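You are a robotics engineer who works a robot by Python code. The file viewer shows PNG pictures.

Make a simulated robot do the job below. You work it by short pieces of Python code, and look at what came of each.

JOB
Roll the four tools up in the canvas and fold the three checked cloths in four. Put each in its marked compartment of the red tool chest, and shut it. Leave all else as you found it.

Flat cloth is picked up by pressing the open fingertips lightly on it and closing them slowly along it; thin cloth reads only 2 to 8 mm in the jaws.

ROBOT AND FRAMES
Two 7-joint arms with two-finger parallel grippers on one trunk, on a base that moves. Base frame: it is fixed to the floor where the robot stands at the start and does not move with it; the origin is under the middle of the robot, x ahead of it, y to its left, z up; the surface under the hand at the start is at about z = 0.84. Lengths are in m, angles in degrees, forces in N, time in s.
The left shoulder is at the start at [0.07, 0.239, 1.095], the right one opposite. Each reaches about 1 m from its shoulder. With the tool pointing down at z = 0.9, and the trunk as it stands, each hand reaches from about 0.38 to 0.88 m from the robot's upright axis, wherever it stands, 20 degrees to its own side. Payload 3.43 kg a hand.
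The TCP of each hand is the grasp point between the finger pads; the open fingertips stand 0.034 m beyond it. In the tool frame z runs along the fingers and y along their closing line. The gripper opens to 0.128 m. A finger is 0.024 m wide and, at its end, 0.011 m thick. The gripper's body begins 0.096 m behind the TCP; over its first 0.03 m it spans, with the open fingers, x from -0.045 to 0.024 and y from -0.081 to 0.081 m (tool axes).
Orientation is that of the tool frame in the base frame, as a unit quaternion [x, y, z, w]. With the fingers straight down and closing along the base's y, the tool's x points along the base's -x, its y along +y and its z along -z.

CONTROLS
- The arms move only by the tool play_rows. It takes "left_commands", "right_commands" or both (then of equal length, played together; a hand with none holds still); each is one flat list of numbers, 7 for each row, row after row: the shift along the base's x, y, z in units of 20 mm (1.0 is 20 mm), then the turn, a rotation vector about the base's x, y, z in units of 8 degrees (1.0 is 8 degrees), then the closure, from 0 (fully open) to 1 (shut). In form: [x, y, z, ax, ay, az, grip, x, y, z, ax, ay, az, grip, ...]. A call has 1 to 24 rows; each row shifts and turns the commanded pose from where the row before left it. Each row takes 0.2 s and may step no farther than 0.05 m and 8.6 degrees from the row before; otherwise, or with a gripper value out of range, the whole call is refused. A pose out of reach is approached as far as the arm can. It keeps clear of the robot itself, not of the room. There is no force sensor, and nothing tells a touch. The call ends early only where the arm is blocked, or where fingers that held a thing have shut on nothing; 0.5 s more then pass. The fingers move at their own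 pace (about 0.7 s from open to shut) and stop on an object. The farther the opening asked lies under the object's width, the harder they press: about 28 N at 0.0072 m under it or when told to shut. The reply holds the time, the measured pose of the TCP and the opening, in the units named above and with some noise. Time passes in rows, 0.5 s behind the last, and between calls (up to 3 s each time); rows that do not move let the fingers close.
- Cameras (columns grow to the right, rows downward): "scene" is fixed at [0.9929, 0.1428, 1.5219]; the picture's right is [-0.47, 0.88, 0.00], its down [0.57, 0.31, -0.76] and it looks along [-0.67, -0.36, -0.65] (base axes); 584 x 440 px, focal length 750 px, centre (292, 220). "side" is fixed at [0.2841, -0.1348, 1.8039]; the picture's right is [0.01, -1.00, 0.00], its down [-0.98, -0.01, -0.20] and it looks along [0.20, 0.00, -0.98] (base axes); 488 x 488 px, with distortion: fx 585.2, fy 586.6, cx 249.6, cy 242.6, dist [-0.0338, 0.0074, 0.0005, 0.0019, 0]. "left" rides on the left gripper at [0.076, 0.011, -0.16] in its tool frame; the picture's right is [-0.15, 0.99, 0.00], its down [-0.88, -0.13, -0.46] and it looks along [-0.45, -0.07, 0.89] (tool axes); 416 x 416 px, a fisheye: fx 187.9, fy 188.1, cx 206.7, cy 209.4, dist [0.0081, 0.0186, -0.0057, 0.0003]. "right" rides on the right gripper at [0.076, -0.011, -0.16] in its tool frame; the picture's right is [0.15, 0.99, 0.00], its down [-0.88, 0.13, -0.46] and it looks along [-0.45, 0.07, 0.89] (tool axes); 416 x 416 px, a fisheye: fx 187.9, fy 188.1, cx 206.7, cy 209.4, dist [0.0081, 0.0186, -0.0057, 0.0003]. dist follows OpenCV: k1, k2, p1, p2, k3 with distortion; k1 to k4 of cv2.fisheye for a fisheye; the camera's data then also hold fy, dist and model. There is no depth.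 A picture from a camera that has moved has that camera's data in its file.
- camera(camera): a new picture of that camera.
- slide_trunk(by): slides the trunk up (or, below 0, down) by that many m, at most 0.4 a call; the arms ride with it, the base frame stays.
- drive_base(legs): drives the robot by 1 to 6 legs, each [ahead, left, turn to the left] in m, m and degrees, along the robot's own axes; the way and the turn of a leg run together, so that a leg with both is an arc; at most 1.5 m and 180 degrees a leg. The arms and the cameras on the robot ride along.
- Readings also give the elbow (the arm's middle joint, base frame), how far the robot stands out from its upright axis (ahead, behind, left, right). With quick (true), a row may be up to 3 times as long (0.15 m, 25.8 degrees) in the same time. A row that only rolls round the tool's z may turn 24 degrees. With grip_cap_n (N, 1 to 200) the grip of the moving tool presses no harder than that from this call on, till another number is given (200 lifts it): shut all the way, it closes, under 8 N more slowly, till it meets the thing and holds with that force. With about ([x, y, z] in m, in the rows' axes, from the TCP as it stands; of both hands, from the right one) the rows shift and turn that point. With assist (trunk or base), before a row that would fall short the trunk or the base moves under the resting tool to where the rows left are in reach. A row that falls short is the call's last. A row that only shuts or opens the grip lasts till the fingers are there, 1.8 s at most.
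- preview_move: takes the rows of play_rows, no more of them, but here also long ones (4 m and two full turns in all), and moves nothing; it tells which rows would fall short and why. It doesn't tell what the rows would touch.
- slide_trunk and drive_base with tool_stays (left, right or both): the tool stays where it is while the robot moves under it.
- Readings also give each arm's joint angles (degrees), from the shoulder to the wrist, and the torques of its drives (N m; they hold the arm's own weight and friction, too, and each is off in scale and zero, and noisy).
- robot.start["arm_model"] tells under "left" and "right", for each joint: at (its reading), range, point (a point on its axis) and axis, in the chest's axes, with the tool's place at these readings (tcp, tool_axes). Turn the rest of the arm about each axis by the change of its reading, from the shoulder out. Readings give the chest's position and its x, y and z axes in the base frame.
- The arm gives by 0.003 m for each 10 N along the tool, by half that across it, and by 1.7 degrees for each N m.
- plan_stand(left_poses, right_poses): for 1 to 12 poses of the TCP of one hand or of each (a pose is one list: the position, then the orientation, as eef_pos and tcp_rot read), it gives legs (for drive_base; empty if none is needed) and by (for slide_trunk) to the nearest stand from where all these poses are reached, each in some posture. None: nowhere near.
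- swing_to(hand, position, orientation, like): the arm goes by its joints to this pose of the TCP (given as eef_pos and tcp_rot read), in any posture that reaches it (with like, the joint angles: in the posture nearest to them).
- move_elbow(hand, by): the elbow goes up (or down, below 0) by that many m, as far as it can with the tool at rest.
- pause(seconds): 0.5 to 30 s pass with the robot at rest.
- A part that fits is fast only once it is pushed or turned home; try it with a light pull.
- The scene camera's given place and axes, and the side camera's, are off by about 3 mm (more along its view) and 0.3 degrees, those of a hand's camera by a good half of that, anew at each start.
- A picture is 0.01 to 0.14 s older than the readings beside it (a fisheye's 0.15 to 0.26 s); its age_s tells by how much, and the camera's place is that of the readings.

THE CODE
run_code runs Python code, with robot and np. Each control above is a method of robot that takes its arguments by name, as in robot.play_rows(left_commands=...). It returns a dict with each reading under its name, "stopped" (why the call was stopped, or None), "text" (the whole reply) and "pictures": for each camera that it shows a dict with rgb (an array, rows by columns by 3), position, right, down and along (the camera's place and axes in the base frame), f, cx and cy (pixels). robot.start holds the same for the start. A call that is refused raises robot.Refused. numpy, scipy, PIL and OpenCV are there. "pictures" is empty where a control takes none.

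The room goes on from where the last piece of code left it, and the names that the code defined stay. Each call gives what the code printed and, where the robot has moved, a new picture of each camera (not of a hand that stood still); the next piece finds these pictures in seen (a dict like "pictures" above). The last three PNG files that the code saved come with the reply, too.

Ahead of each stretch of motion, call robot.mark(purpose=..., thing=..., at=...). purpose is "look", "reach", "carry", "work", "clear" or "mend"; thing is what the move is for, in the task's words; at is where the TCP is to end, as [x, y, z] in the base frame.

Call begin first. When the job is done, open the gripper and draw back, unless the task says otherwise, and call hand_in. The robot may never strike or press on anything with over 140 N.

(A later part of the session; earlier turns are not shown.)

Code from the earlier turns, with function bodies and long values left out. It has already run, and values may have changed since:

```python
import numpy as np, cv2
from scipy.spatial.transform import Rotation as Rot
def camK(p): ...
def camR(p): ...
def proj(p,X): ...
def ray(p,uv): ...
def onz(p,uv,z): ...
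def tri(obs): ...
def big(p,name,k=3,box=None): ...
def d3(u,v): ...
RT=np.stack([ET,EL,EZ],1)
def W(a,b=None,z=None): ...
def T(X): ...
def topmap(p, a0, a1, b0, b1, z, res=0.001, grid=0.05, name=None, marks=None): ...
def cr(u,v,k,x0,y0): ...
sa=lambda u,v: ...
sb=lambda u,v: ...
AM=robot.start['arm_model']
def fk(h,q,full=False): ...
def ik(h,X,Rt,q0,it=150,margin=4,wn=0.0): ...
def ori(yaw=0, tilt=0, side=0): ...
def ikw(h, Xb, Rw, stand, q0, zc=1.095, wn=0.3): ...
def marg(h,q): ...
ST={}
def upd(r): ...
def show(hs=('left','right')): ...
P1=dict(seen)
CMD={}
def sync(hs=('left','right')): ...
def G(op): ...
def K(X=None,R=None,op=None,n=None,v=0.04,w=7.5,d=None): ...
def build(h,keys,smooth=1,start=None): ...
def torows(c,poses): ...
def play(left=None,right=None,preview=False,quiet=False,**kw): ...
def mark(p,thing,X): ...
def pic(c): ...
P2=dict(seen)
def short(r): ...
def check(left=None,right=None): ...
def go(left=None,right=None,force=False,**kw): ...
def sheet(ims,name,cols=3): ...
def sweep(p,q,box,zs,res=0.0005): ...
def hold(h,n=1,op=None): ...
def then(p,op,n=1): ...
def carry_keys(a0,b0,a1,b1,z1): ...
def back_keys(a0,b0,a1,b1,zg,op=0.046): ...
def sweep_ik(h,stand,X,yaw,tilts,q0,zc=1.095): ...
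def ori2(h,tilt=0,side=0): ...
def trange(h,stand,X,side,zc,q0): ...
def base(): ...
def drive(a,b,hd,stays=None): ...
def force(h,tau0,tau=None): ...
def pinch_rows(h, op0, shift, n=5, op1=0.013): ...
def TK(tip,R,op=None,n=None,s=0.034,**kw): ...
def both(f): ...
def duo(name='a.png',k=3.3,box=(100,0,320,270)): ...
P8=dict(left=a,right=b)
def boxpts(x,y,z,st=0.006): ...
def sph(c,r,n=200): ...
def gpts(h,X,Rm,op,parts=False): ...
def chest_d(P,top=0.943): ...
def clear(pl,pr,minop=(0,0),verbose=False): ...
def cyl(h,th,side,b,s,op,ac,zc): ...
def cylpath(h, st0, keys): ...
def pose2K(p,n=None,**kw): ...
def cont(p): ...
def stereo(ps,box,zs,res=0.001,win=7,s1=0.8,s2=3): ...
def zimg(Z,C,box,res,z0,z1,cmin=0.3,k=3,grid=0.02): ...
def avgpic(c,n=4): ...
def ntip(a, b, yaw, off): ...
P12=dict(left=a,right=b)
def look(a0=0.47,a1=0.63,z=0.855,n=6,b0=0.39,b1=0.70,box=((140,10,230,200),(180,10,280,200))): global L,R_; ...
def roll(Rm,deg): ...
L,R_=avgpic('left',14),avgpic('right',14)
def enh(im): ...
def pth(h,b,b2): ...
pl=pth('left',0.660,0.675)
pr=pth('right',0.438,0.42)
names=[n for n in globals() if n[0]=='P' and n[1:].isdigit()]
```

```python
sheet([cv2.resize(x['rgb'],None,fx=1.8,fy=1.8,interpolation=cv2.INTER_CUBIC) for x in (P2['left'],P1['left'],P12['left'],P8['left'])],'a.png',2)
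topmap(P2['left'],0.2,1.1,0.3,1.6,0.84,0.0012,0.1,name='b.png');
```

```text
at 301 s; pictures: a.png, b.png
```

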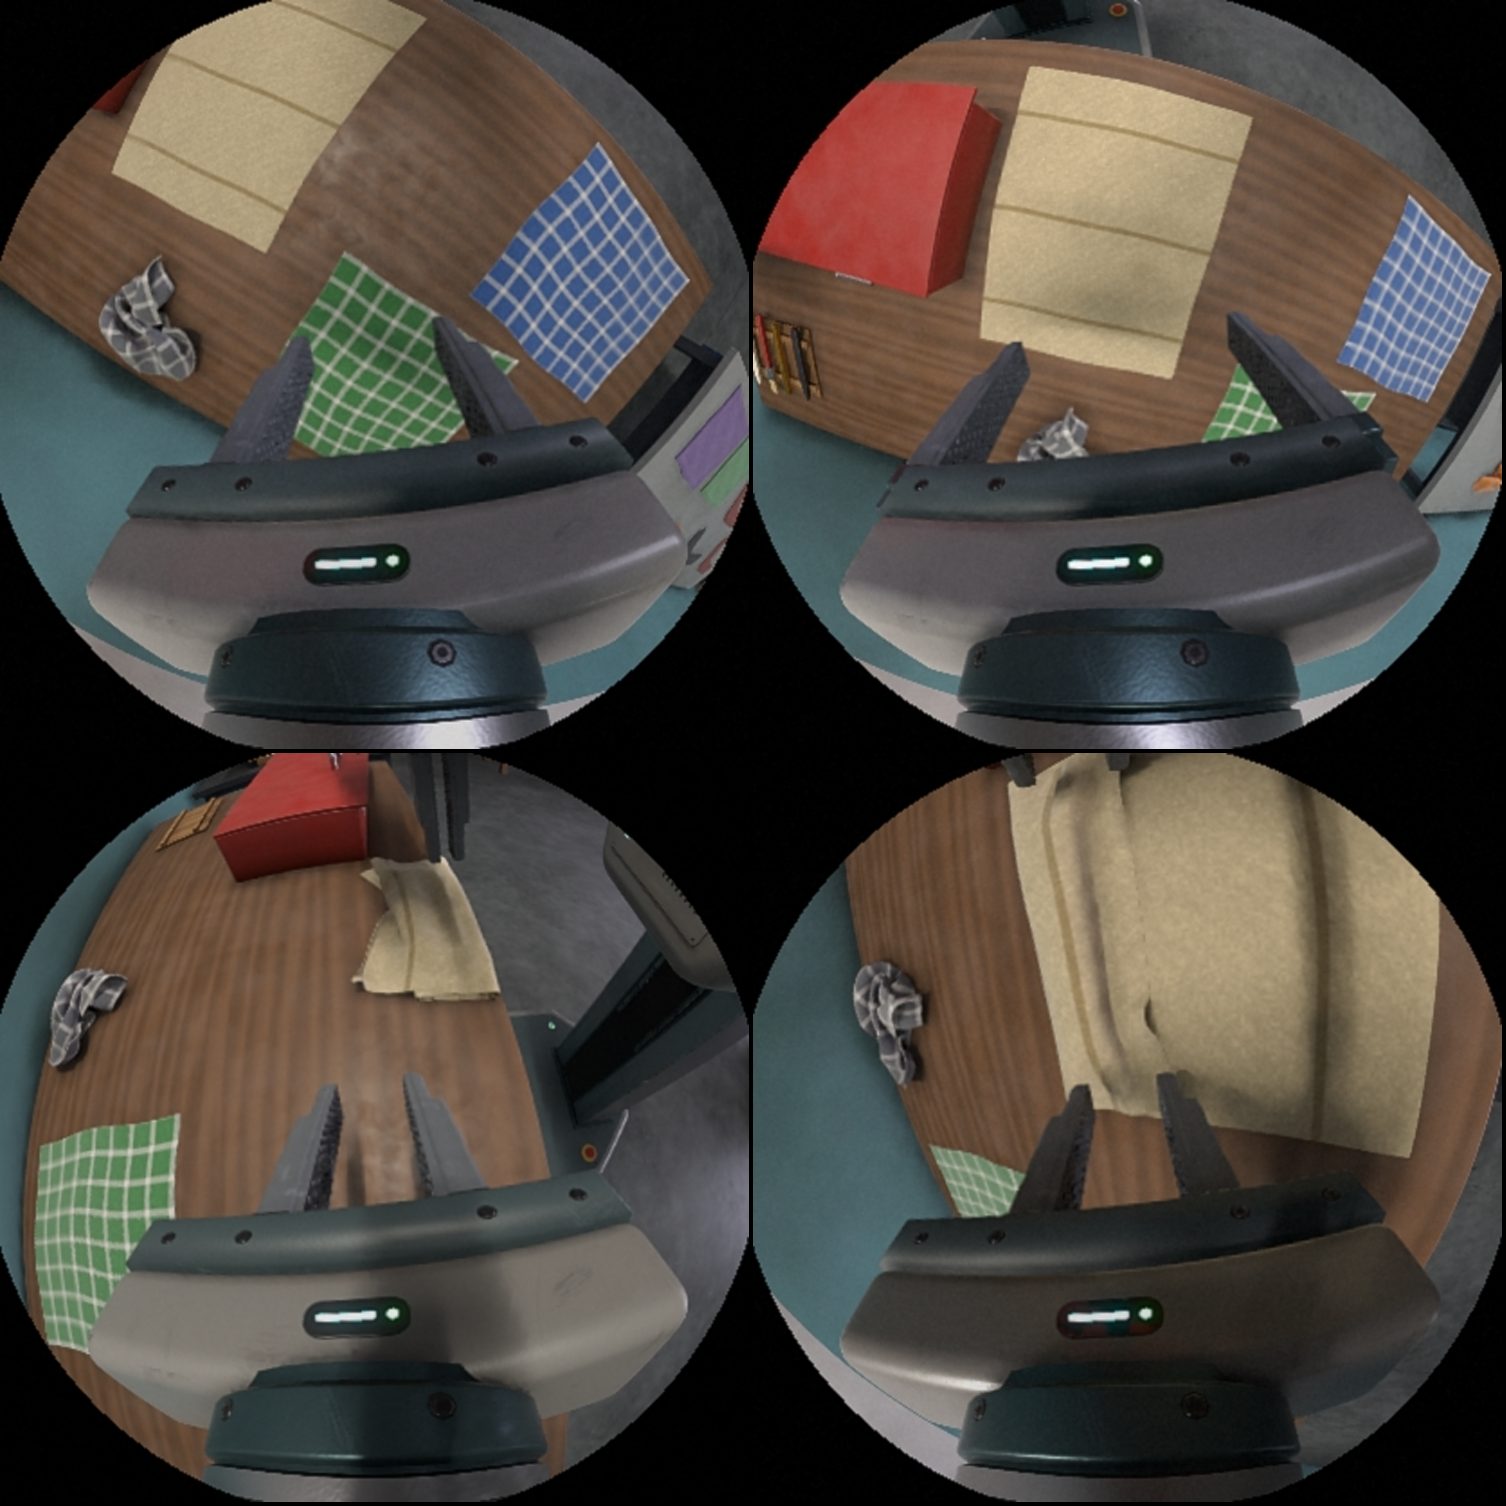

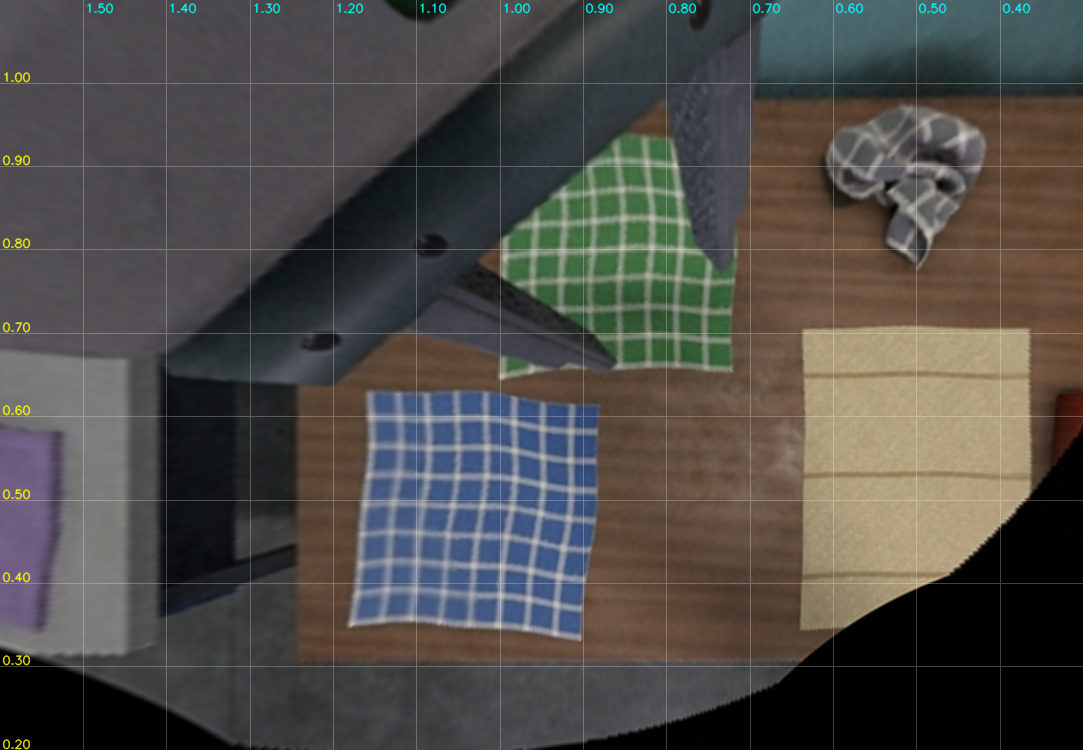

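```python
def RZ(psi): return RT@Rot.from_euler('z',psi,degrees=True).as_matrix()@RT.T
def PK(h,c,z,w,psi=0,tilt=0,side=2,op=None,n=None,**kw):
    s=1 if h=='left' else -1; p=np.radians(psi)
    tip=(c[0]-s*w*np.sin(p),c[1]+s*w*np.cos(p),z)
    return TK(tip,RZ(psi)@ori2(h,tilt,side),op,n,**kw)
def pair(keys,smooth=1,start=(None,None)):
    return tuple(build(h,[PK(h,**k) for k in keys],smooth=smooth,start=st) for h,st in zip(('left','right'),start))
def iktest(keys,stand):
    q={h:ST[h]['q'] for h in ('left','right')}
    for k in keys:
        out=[]
        for h in q:
            kk=PK(h,**k); q[h],e,el=ikw(h,kk['X'],kk['R'],stand,q[h]); out.append(f"{h} e{e*1000:.0f} q{q[h].round(0).astype(int).tolist()} el{el.round(2).tolist()}")
        print(k['c'],k.get('psi',0),*out)
print(AM['left']['range'])
stand=(0.015,0.85,0)
seq=[dict(c=(0.481,1.031),z=0.84,w=0.125),dict(c=(0.62,0.88),z=0.98,w=0.125),dict(c=(0.465,0.87),z=0.855,w=0.125,tilt=22),
 dict(c=(0.535,0.87),z=0.92,w=0.08,psi=45,side=12),dict(c=(0.535,0.87),z=0.84,w=0.047,psi=90,side=19),dict(c=(0.55,0.7),z=0.99,w=0.047,psi=45,side=19),dict(c=(0.55,0.5),z=0.98,w=0.047,psi=0,side=19),dict(c=(0.41,0.48),z=0.855,w=0.047,tilt=20,side=19),dict(c=(0.79,0.857),z=0.84,w=0.125)]
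iktest(seq,stand)
```

```text
[[-66.0, 170.0], [-23.0, 147.0], [-147.0, 147.0], [2.0, 144.0], [-164.0, 164.0], [-115.0, 115.0], [-172.0, 172.0]]
(0.481, 1.031) 0 left e0 q[96, 62, -96, 127, -87, 87, -26] el[0.31, 1.46, 1.12] right e0 q[101, 11, -100, 111, -83, 77, 9] el[0.5, 0.56, 1.17]
(0.62, 0.88) 0 left e0 q[113, 33, -101, 96, -69, 88, -29] el[0.43, 1.29, 1.24] right e0 q[113, 26, -101, 93, -69, 87, -25] el[0.45, 0.45, 1.25]
(0.465, 0.87) 0 left e54 q[101, 36, -99, 135, -101, 84, 9] el[0.44, 1.32, 1.16] right e23 q[102, 30, -100, 139, -106, 85, 20] el[0.46, 0.42, 1.17]
(0.535, 0.87) 45 left e0 q[107, 34, -94, 130, -85, 78, 52] el[0.44, 1.3, 1.2] right e0 q[104, 23, -97, 92, -66, 83, -68] el[0.48, 0.47, 1.19]
(0.535, 0.87) 90 left e0 q[103, 17, -103, 131, -104, 82, 115] el[0.49, 1.18, 1.18] right e0 q[96, 9, -100, 77, -64, 90, -115] el[0.51, 0.58, 1.14]
(0.55, 0.7) 45 left e0 q[113, 10, -92, 110, -83, 73, 56] el[0.47, 1.13, 1.27] right e0 q[110, 40, -99, 92, -55, 92, -83] el[0.41, 0.36, 1.21]
(0.55, 0.5) 0 left e0 q[106, -13, -90, 69, -71, 74, -8] el[0.47, 0.96, 1.21] right e0 q[108, 69, -92, 100, -65, 93, -56] el[0.25, 0.22, 1.15]
(0.41, 0.48) 0 left e25 q[95, -17, -94, 104, -113, 78, 34] el[0.48, 0.93, 1.13] right e0 q[72, 102, -76, 136, -83, 59, -62] el[0.03, 0.19, 1.12]
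(0.79, 0.857) 0 left e0 q[94, 15, -98, 52, -81, 86, -53] el[0.5, 1.17, 1.12] right e0 q[94, 14, -97, 52, -82, 86, -52] el[0.5, 0.54, 1.12]
at 301 s; pictures: none, as the robot has not moved
```

```python
stand=(0.015,0.85,0)
seq=[dict(c=(0.481,1.031),z=0.84,w=0.125),dict(c=(0.46,0.92),z=0.98,w=0.125,tilt=-8),dict(c=(0.615,0.90),z=0.855,w=0.125,tilt=-22),
 dict(c=(0.545,0.90),z=0.92,w=0.08,psi=45,side=12),dict(c=(0.545,0.90),z=0.84,w=0.047,psi=90,side=19),dict(c=(0.48,0.7),z=0.99,w=0.047,psi=45,side=19),dict(c=(0.385,0.48),z=0.98,w=0.047,psi=0,tilt=-15,side=19),dict(c=(0.54,0.48),z=0.855,w=0.047,tilt=-22,side=19),dict(c=(0.79,0.857),z=0.84,w=0.125)]
iktest(seq,stand)
print()
seq[3]['psi']=-45; seq[4]['psi']=-90; seq[5]['psi']=-45
iktest(seq[:7],stand)
```

```text
(0.481, 1.031) 0 left e0 q[96, 62, -96, 127, -87, 87, -26] el[0.31, 1.46, 1.12] right e0 q[101, 11, -100, 111, -83, 77, 9] el[0.5, 0.56, 1.17]
(0.46, 0.92) 0 left e0 q[116, 45, -99, 120, -60, 90, -16] el[0.38, 1.37, 1.24] right e0 q[115, 26, -97, 114, -59, 84, -5] el[0.44, 0.45, 1.26]
(0.615, 0.9) 0 left e0 q[100, 28, -106, 78, -61, 94, -42] el[0.47, 1.26, 1.15] right e0 q[99, 17, -105, 74, -59, 92, -36] el[0.5, 0.51, 1.15]
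(0.545, 0.9) 45 left e0 q[107, 39, -94, 130, -84, 78, 47] el[0.42, 1.33, 1.2] right e0 q[104, 19, -97, 88, -66, 83, -68] el[0.49, 0.5, 1.19]
(0.545, 0.9) 90 left e0 q[102, 22, -103, 132, -105, 83, 112] el[0.48, 1.22, 1.17] right e0 q[95, 4, -100, 70, -64, 91, -116] el[0.51, 0.61, 1.13]
(0.48, 0.7) 45 left e0 q[116, 8, -90, 119, -83, 73, 68] el[0.46, 1.12, 1.29] right e0 q[111, 46, -96, 106, -55, 89, -74] el[0.38, 0.33, 1.21]
(0.385, 0.48) 0 left e0 q[107, -14, -88, 84, -61, 69, 8] el[0.47, 0.95, 1.22] right e0 q[107, 82, -87, 115, -54, 106, -46] el[0.17, 0.19, 1.12]
(0.54, 0.48) 0 left e15 q[86, -17, -84, 51, -70, 81, -18] el[0.48, 0.93, 1.08] right e0 q[96, 62, -100, 84, -60, 98, -64] el[0.31, 0.25, 1.12]
(0.79, 0.857) 0 left e0 q[94, 15, -98, 52, -81, 86, -53] el[0.5, 1.17, 1.12] right e0 q[94, 14, -98, 52, -81, 86, -52] el[0.5, 0.54, 1.12]

(0.481, 1.031) 0 left e0 q[96, 62, -96, 127, -87, 87, -26] el[0.31, 1.46, 1.12] right e0 q[101, 11, -100, 111, -83, 77, 9] el[0.5, 0.56, 1.17]
(0.46, 0.92) 0 left e0 q[116, 45, -99, 120, -60, 90, -16] el[0.38, 1.37, 1.24] right e0 q[115, 26, -97, 114, -59, 84, -5] el[0.44, 0.45, 1.26]
(0.615, 0.9) 0 left e0 q[100, 28, -106, 78, -61, 94, -42] el[0.47, 1.26, 1.15] right e0 q[99, 17, -105, 74, -59, 92, -36] el[0.5, 0.51, 1.15]
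(0.545, 0.9) -45 left e0 q[104, 30, -98, 94, -66, 85, -73] el[0.46, 1.28, 1.19] right e0 q[108, 24, -96, 124, -85, 75, 55] el[0.47, 0.47, 1.22]
(0.545, 0.9) -90 left e0 q[96, 17, -101, 81, -65, 91, -118] el[0.5, 1.18, 1.14] right e0 q[103, 7, -103, 122, -102, 81, 116] el[0.5, 0.59, 1.19]
(0.48, 0.7) -45 left e0 q[109, 8, -93, 89, -56, 80, -56] el[0.49, 1.12, 1.23] right e0 q[112, 56, -86, 139, -76, 81, 40] el[0.33, 0.27, 1.2]
(0.385, 0.48) 0 left e0 q[108, -14, -89, 84, -60, 68, 8] el[0.47, 0.95, 1.22] right e0 q[105, 82, -86, 115, -54, 107, -46] el[0.17, 0.19, 1.12]
at 301 s; pictures: none, as the robot has not moved
```

```python
mark('reach','blue checked cloth',(0.48,1.03,0.97))
drive(0.012,0.815,0)
pl,pr=pair([dict(c=(0.481,1.031),z=0.935,w=0.127,psi=-3,side=2,op=0.03)])
clear(pl,pr); go(pl,pr)
def look2(a0,a1,b0,b1,z=0.843,n=6,res=0.0005,marks=None,cols=2):
    global L,R_
    L,R_=avgpic('left',n),avgpic('right',n)
    sheet([topmap(x,a0,a1,b0,b1,z,res,0.02,marks=marks) for x in (L,R_)],'a.png',cols)
look2(0.30,0.68,0.85,1.22)
```

```text
t 303.1 stopped None base [0.016 0.813] 0.2 zc 1.0946
left [0.5891 0.9243 1.0346] z [-0.001 -0.033 -0.999] y [-1.     0.012  0.001] op 0.0359 q [ 123.   28. -110.  101.  -61.   81.  -25.] tau [25.3  0.   8.4 -3.6 -0.  -0.1 -0.1] el [0.42 1.23 1.3 ]
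right [0.5854 0.6662 1.0335] z [-0.001  0.042 -0.999] y [ 1.    -0.015 -0.001] op 0.0348 q [ 128.   31. -116.  103.  -59.   78.  -28.] tau [22.1 -4.8  8.7 -4.2  0.2  0.  -0. ] el [0.4  0.38 1.32]
rows 8 min mm [finger-finger, body, ltip, rtip, lbody, rbody, chest] [230.  49.  95.  95. 223. 223. 334.] at [7 7 7 7 7 7 0]
t 306.1 stopped None base [0.0116 0.8097] 0.3 zc 1.0946
left [0.4878 1.1608 0.9688] z [-0.005 -0.038 -0.999] y [-0.999  0.052  0.003] op 0.03 q [ 126.   64. -116.  123.  -72.   86.  -38.] tau [15.8 -8.9  8.2 -2.4 -0.  -0.3 -0. ] el [0.27 1.43 1.21]
right [0.4745 0.9053 0.9691] z [-0.002  0.036 -0.999] y [ 0.999 -0.051 -0.003] op 0.0289 q [ 126.    3. -112.  107.  -58.   63.    2.] tau [21.7  3.8  7.2 -4.2  0.2  0.2 -0. ] el [0.44 0.58 1.34]
  err left [ 0.   1.8 -0.2] mm [-0.2  0.2 -0. ]
  err right [0.2 2.3 0.1] mm [0.  0.2 0.1]
at 306 s; pictures: scene, right, left, side, a.png
```

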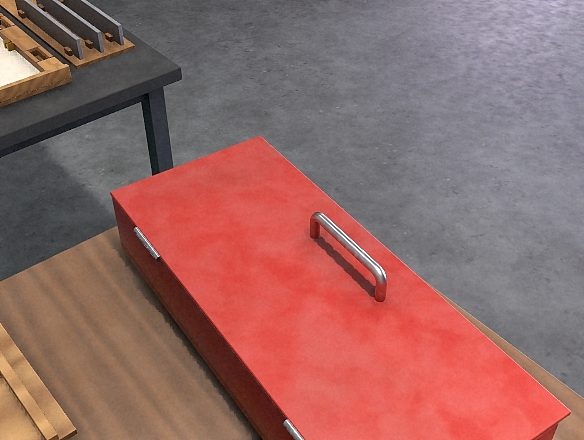

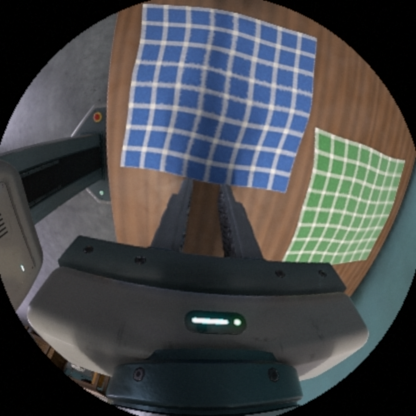

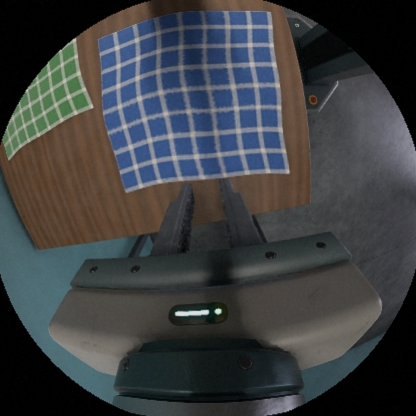

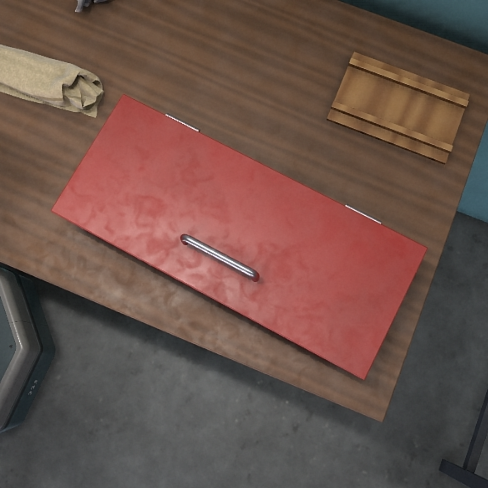

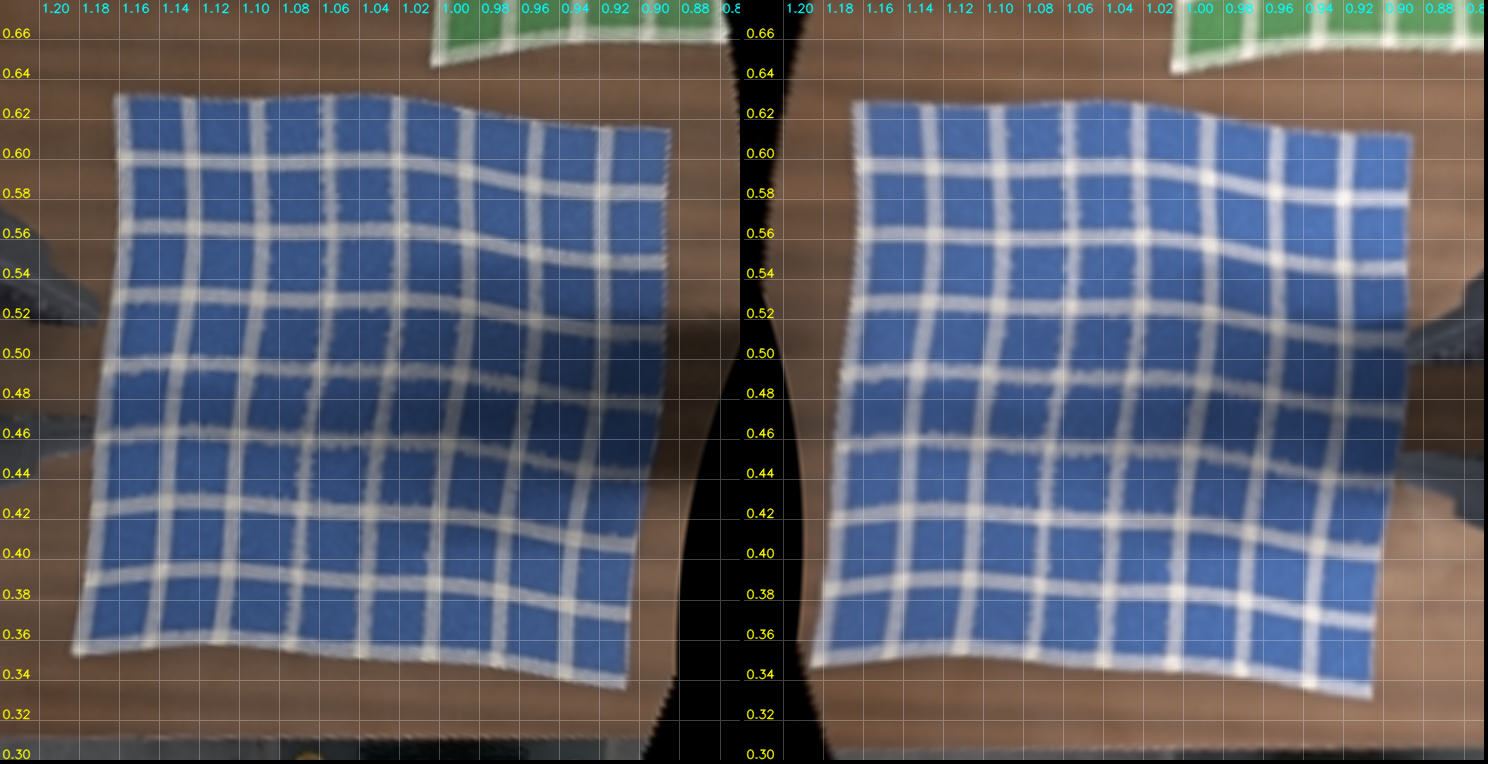

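```python
mark('reach','blue checked cloth',(0.482,1.028,0.874))
kw=dict(c=(0.4825,1.0275),w=0.1255,psi=-3.9,side=2,op=0.03)
pl,pr=pair([dict(z=0.862,n=3,**kw),dict(z=0.8393,n=3,**kw)])
go(pl,pr)
pl=pinch_rows('left',0.03,(0,0,0),n=4); pr=pinch_rows('right',0.03,(0,0,0),n=4)
go(pl,pr)
L,R_=duo('a.png')
```

```text
t 307.8 stopped None base [0.0116 0.8097] 0.3 zc 1.0953
left [0.4908 1.1552 0.8758] z [-0.002 -0.03  -1.   ] y [-0.998  0.067  0.   ] op 0.03 q [ 117.   63. -121.  125.  -83.   77.  -36.] tau [16.3 -7.   6.4  0.1  0.3 -0.3  0. ] el [0.29 1.42 1.18]
right [0.4741 0.9028 0.8757] z [ 0.003  0.038 -0.999] y [ 0.998 -0.067  0.   ] op 0.0289 q [ 120.   -0. -119.  110.  -67.   53.    9.] tau [19.9  2.4  5.7 -2.4  0.2  0.1  0. ] el [0.46 0.61 1.3 ]
  err left [-0.3  1.3  2.5] mm [ 0.3 -0.   0.1]
  err right [0.3 1.6 2.4] mm [ 0.2 -0.   0.1]
t 309.8 stopped None base [0.0116 0.8097] 0.3 zc 1.0951
left [0.4907 1.155  0.876 ] z [ 0.003 -0.037 -0.999] y [-0.997  0.071 -0.006] op 0.0025 q [ 117.   64. -120.  125.  -83.   76.  -36.] tau [14.8 -4.5  6.9 -0.3 -0.2  0.1  0. ] el [0.28 1.43 1.18]
right [0.4736 0.9036 0.8759] z [ 0.003  0.035 -0.999] y [ 0.998 -0.065  0.001] op 0.0025 q [ 120.   -1. -119.  110.  -67.   53.    9.] tau [19.9  3.7  5.6 -2.6  0.1  0.5 -0. ] el [0.46 0.61 1.3 ]
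  err left [-0.4  1.1  2.7] mm [-0.1 -0.3 -0.2]
  err right [-0.3  2.5  2.6] mm [ 0.  -0.   0.2]
at 310 s; pictures: scene, right, left, side, a.png
```

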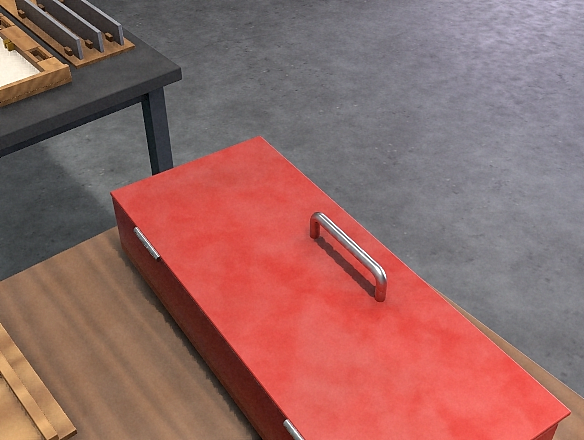

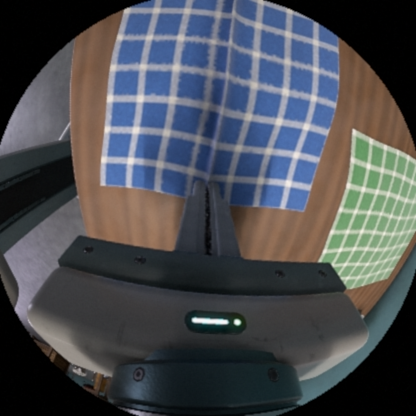

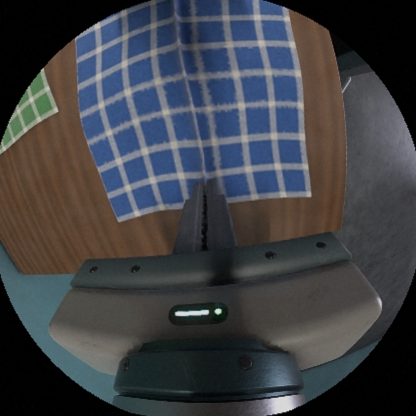

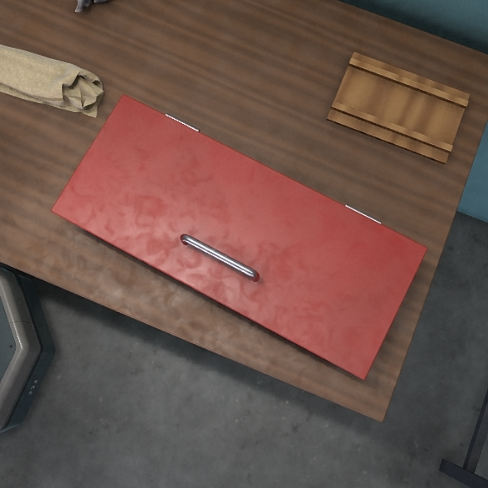

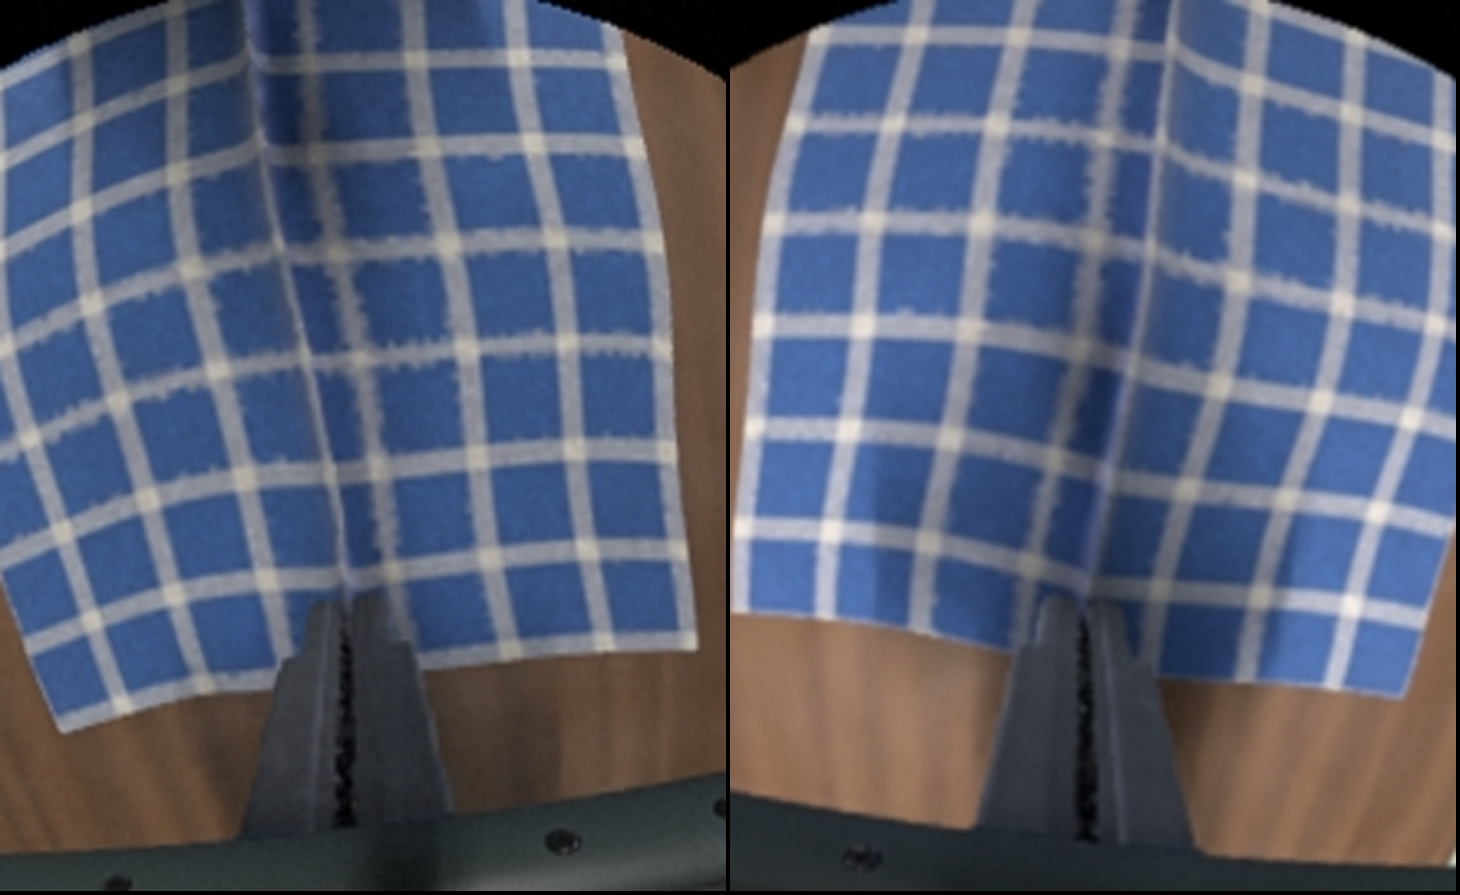

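```python
mark('work','blue checked cloth, first fold',(0.61,0.90,0.886))
w=0.1255
pl,pr=pair([dict(c=(0.478,1.01),z=0.91,w=w,psi=-3,n=3),dict(c=(0.44,0.92),z=0.992,w=w,psi=0,tilt=-6,n=5),dict(c=(0.44,0.905),z=0.992,w=w,tilt=-8,n=2),
  dict(c=(0.47,0.90),z=0.967,w=w,tilt=-12,n=2),dict(c=(0.61,0.90),z=0.855,w=w,tilt=-25,n=7)])
clear(pl,pr); go(pl,pr)
look2(0.42,0.68,0.73,1.07,cols=1)
```

```text
rows 20 min mm [finger-finger, body, ltip, rtip, lbody, rbody, chest] [227.  46.  10.  10. 100. 100. 392.] at [ 5  5 19 19 19 19 18]
t 314.4 stopped None base [0.0116 0.8097] 0.3 zc 1.0943
left [0.6239 1.0278 0.8861] z [-0.42  -0.035 -0.907] y [-0.907 -0.003  0.42 ] op 0.0025 q [ 105.   30. -116.   79.  -55.   92.  -47.] tau [30.2  0.5  8.9 -2.6  0.   0.4  0. ] el [0.46 1.24 1.18]
right [0.6245 0.775  0.8873] z [-0.419  0.037 -0.907] y [ 0.908 -0.001 -0.419] op 0.0025 q [ 104.   11. -115.   71.  -48.   88.  -39.] tau [28.2  1.2  7.8 -2.7  0.3  0.6 -0.1] el [0.5  0.52 1.19]
  err left [-0.4  1.1  0.3] mm [ 0.1 -0.1  0.2]
  err right [0.1 1.6 1.5] mm [ 0.1 -0.2 -0.1]
at 314 s; pictures: scene, right, left, side, a.png
```

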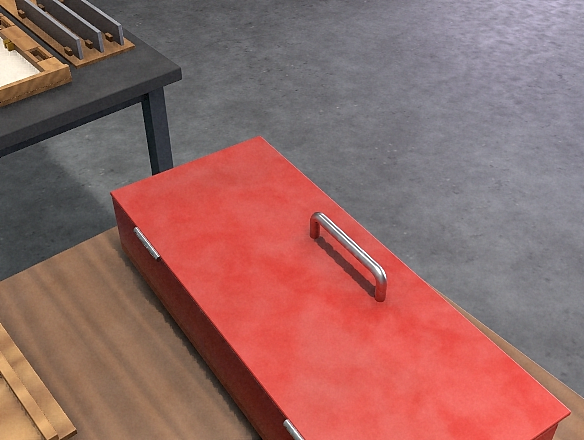

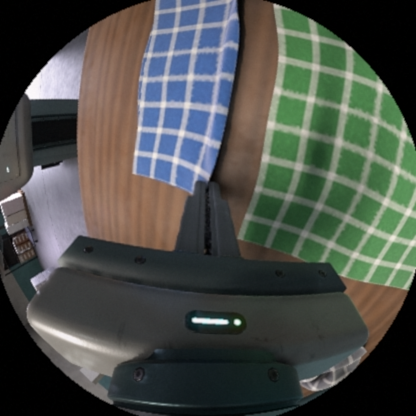

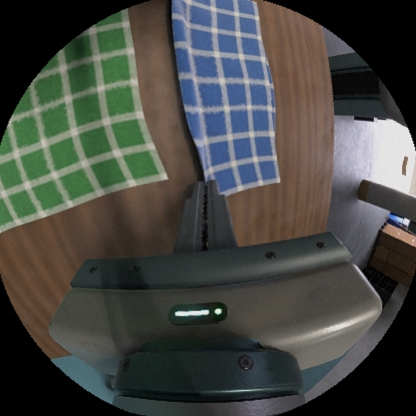

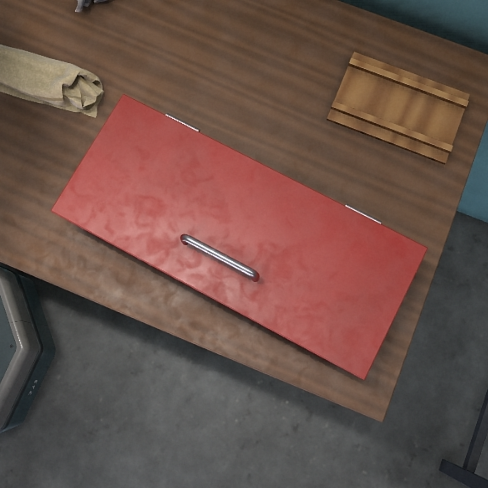

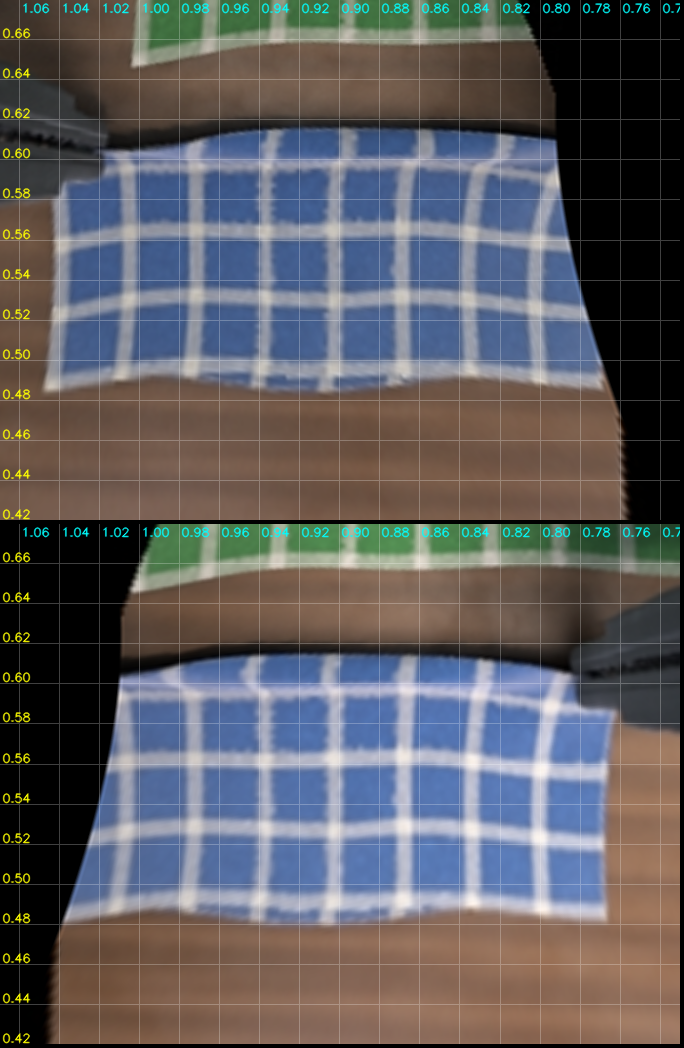

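```python
mark('clear','blue checked cloth',(0.56,0.90,0.96))
def release(c,w,psi,tilt,side,z,op=0.022,adv=0.012,nxt=()):
    # open, then draw out along the fingers and a little onward; returns both paths
    p=np.radians(psi); s=-np.sign(tilt); u=np.array([np.cos(p),np.sin(p)])*s; c=np.array(c)
    k=dict(w=w,psi=psi,tilt=tilt,side=side)
    a=pair([dict(c=c+u*0.003,z=z,op=op,n=3,**k)],smooth=0)
    b=pair([dict(c=c+u*(adv+0.012),z=z+0.012,n=2,**k),dict(c=c+u*(adv+0.022),z=z+0.04,n=1,**k)]+list(nxt),start=(cont(a[0]),cont(a[1])))
    return a[0]+b[0],a[1]+b[1]
pl,pr=release((0.61,0.90),0.1255,0,-25,2,0.855,nxt=[dict(c=(0.56,0.905),z=0.935,w=0.085,psi=-45,tilt=0,side=13,op=0.03,n=8)])
mark('reach','blue checked cloth',(0.555,0.905,0.96))
clear(pl,pr); go(pl,pr)
look2(0.44,0.68,0.73,1.07,cols=1)
```

```text
rows 15 min mm [finger-finger, body, ltip, rtip, lbody, rbody, chest] [147.  31.   5.   5. 100. 100. 393.] at [14  9  2  2  0  0  0]
t 318.8 stopped None base [0.0117 0.8096] 0.3 zc 1.095
left [0.6259 0.9715 0.9684] z [-0.159 -0.16  -0.974] y [-0.704  0.71  -0.001] op 0.0308 q [ 110.   34. -104.   91.  -61.   84.  -81.] tau [28.4 -1.1 10.1 -2.2  0.3 -0.2  0.1] el [0.44 1.27 1.21]
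right [0.4954 0.8408 0.9691] z [ 0.162  0.155 -0.975] y [ 0.709 -0.705  0.005] op 0.031 q [ 137.    9. -126.  120.  -65.   42.   46.] tau [19.2  2.9  6.  -4.4  0.1  0.1 -0. ] el [0.39 0.53 1.4 ]
  err left [0.4 1.  0.3] mm [-0.1 -0.  -0.2]
  err right [0.9 1.3 1. ] mm [-0.3 -0.2  0.2]
at 319 s; pictures: scene, right, left, side, a.png
```

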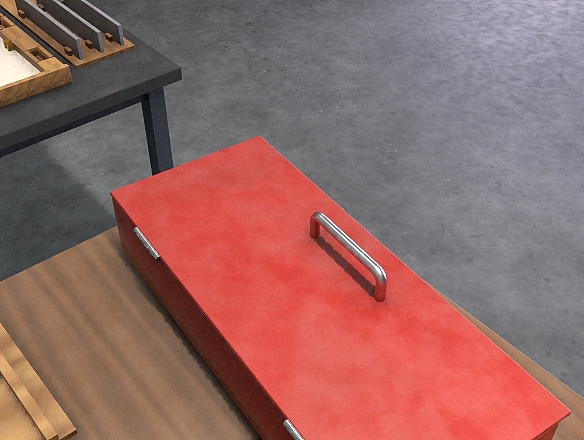

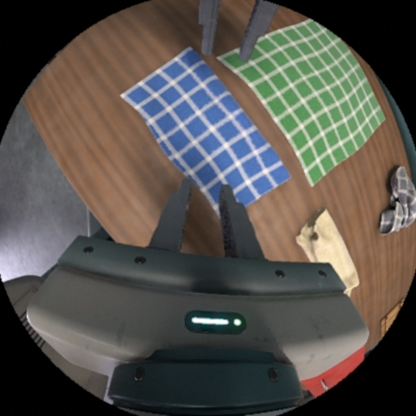

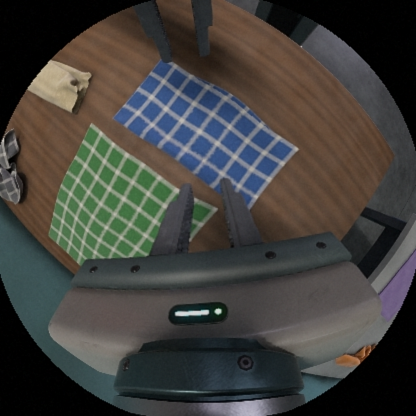

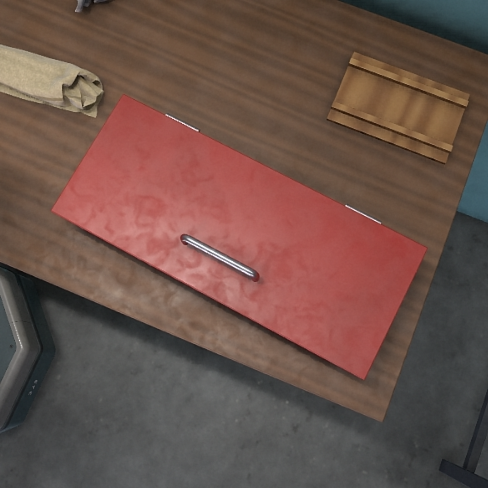

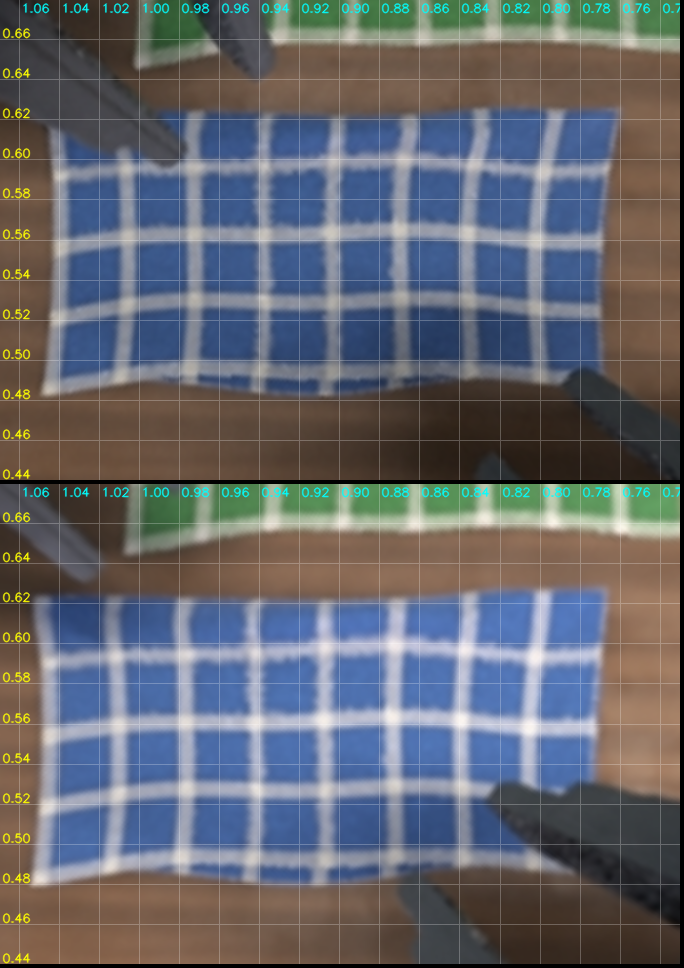

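```python
mark('reach','blue checked cloth',(0.557,0.908,0.877))
kw=dict(c=(0.557,0.908),w=0.0445,psi=-91,side=20,op=0.03)
pl,pr=pair([dict(z=0.868,n=7,**kw),dict(z=0.845,n=3,**kw)])
clear(pl,pr); go(pl,pr)
L,R_=duo('a.png')
```

```text
rows 11 min mm [finger-finger, body, ltip, rtip, lbody, rbody, chest] [ 66.  18.   1.   1. 112. 112. 425.] at [ 7  5 10 10 10 10  0]
t 321.9 stopped None base [0.0116 0.8097] 0.3 zc 1.0947
left [0.6137 0.9084 0.8781] z [-0.341  0.003 -0.94 ] y [ 0.02   1.    -0.004] op 0.0296 q [  98.   21. -102.   82.  -65.   93. -122.] tau [29.8 -0.4 10.2 -1.   0.1  0.  -0.1] el [0.49 1.18 1.14]
right [0.5015 0.9109 0.8786] z [ 0.341 -0.011 -0.94 ] y [-0.018 -1.     0.005] op 0.03 q [ 131.  -11. -127.  115.  -85.   46.  118.] tau [19.7  7.   5.  -3.2  0.   0.4 -0. ] el [0.41 0.68 1.35]
  err left [0.6 1.4 1.2] mm [-0.2 -0.1 -0.2]
  err right [0.6 1.9 1.7] mm [-0.3  0.1 -0. ]
at 322 s; pictures: scene, right, left, side, a.png
```

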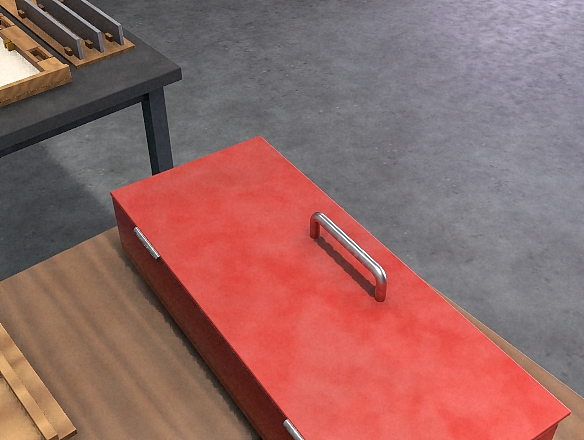

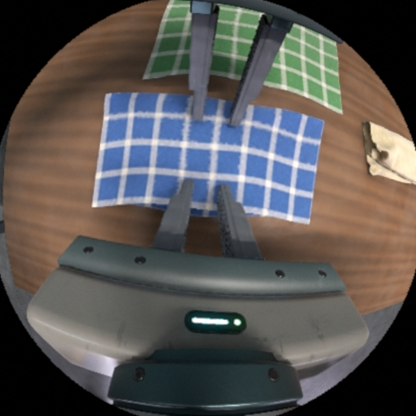

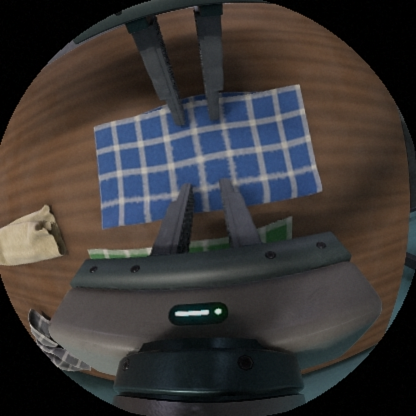

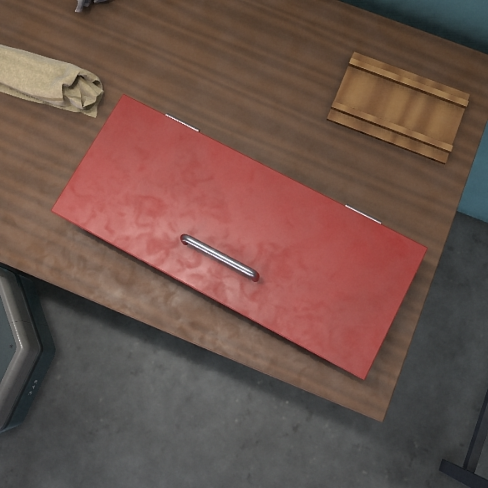

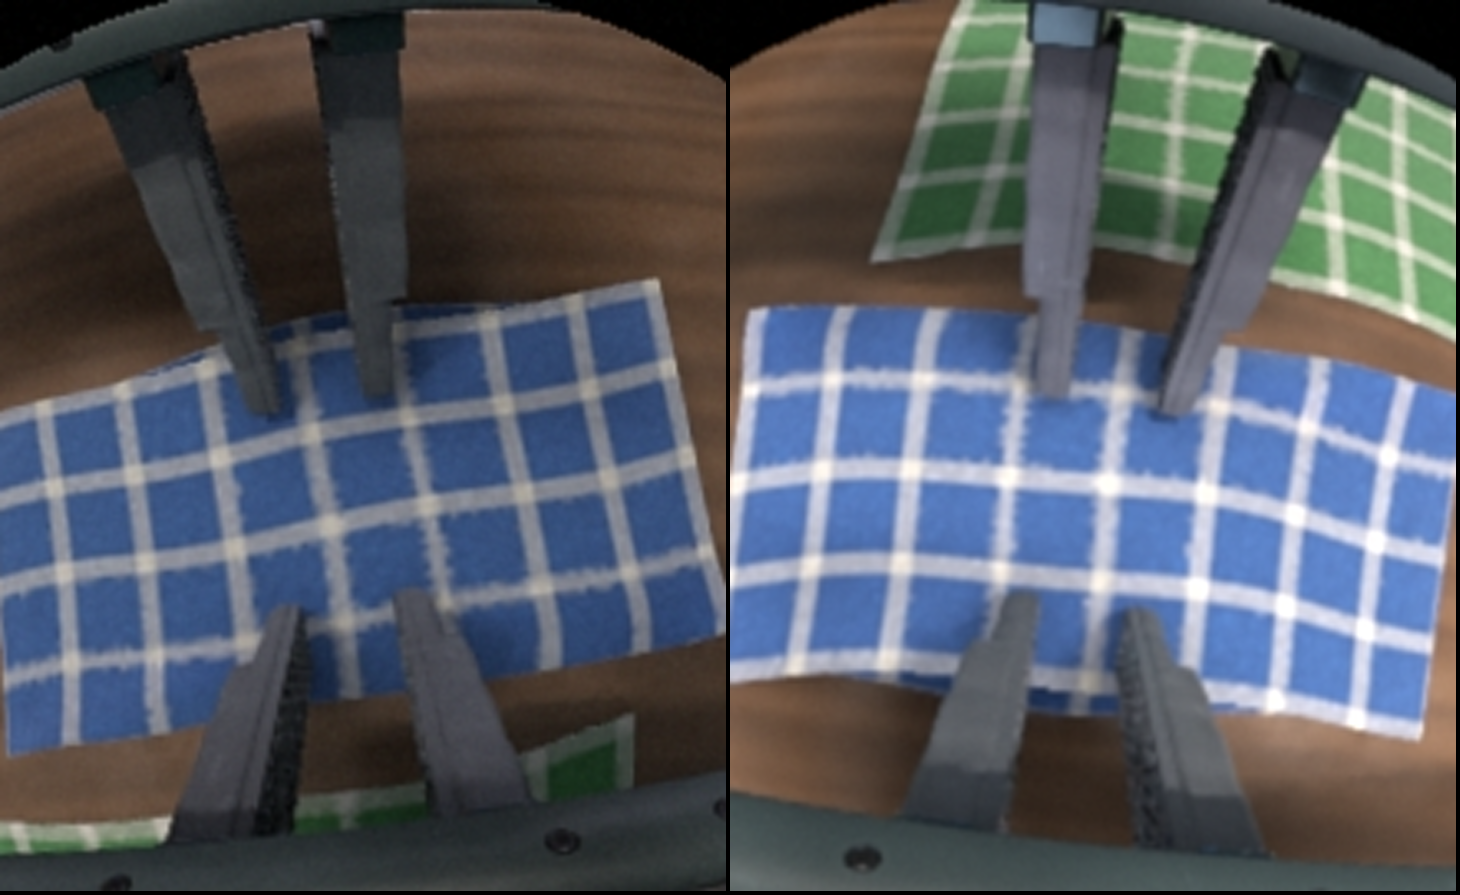

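```python
def pinch2(op0,dz=0.0,shift=(0,0,0),n=4):
    out=[]
    for h in ('left','right'):
        p=pinch_rows(h,op0,shift,n=n); d=W(0,0,dz)
        p=([(CMD[h]['X'],CMD[h]['R'],G(op0))] if dz else [])+p
        out.append([(X+d,Rm,g) for X,Rm,g in p])
    return out
go(*pinch2(0.03,-0.0013))
L,R_=duo('a.png')
```

```text
t 328.9 stopped None base [0.0116 0.8097] 0.3 zc 1.0953
left [0.6137 0.9083 0.8778] z [-0.345  0.004 -0.939] y [ 0.018  1.    -0.002] op 0.0038 q [  98.   21. -102.   82.  -64.   93. -122.] tau [28.3  0.1  7.5 -0.4  0.1 -0.3  0. ] el [0.49 1.18 1.14]
right [0.5016 0.9107 0.8785] z [ 0.343 -0.012 -0.939] y [-0.014 -1.     0.007] op 0.0046 q [ 129.  -10. -126.  115.  -86.   48.  118.] tau [17.6  5.1  4.6 -2.6  0.1 -0.   0. ] el [0.42 0.68 1.35]
  err left [0.6 1.3 2.2] mm [-0.1  0.2 -0.1]
  err right [0.7 1.7 2.9] mm [-0.4 -0.1  0.2]
at 329 s; pictures: scene, right, left, side, a.png
```

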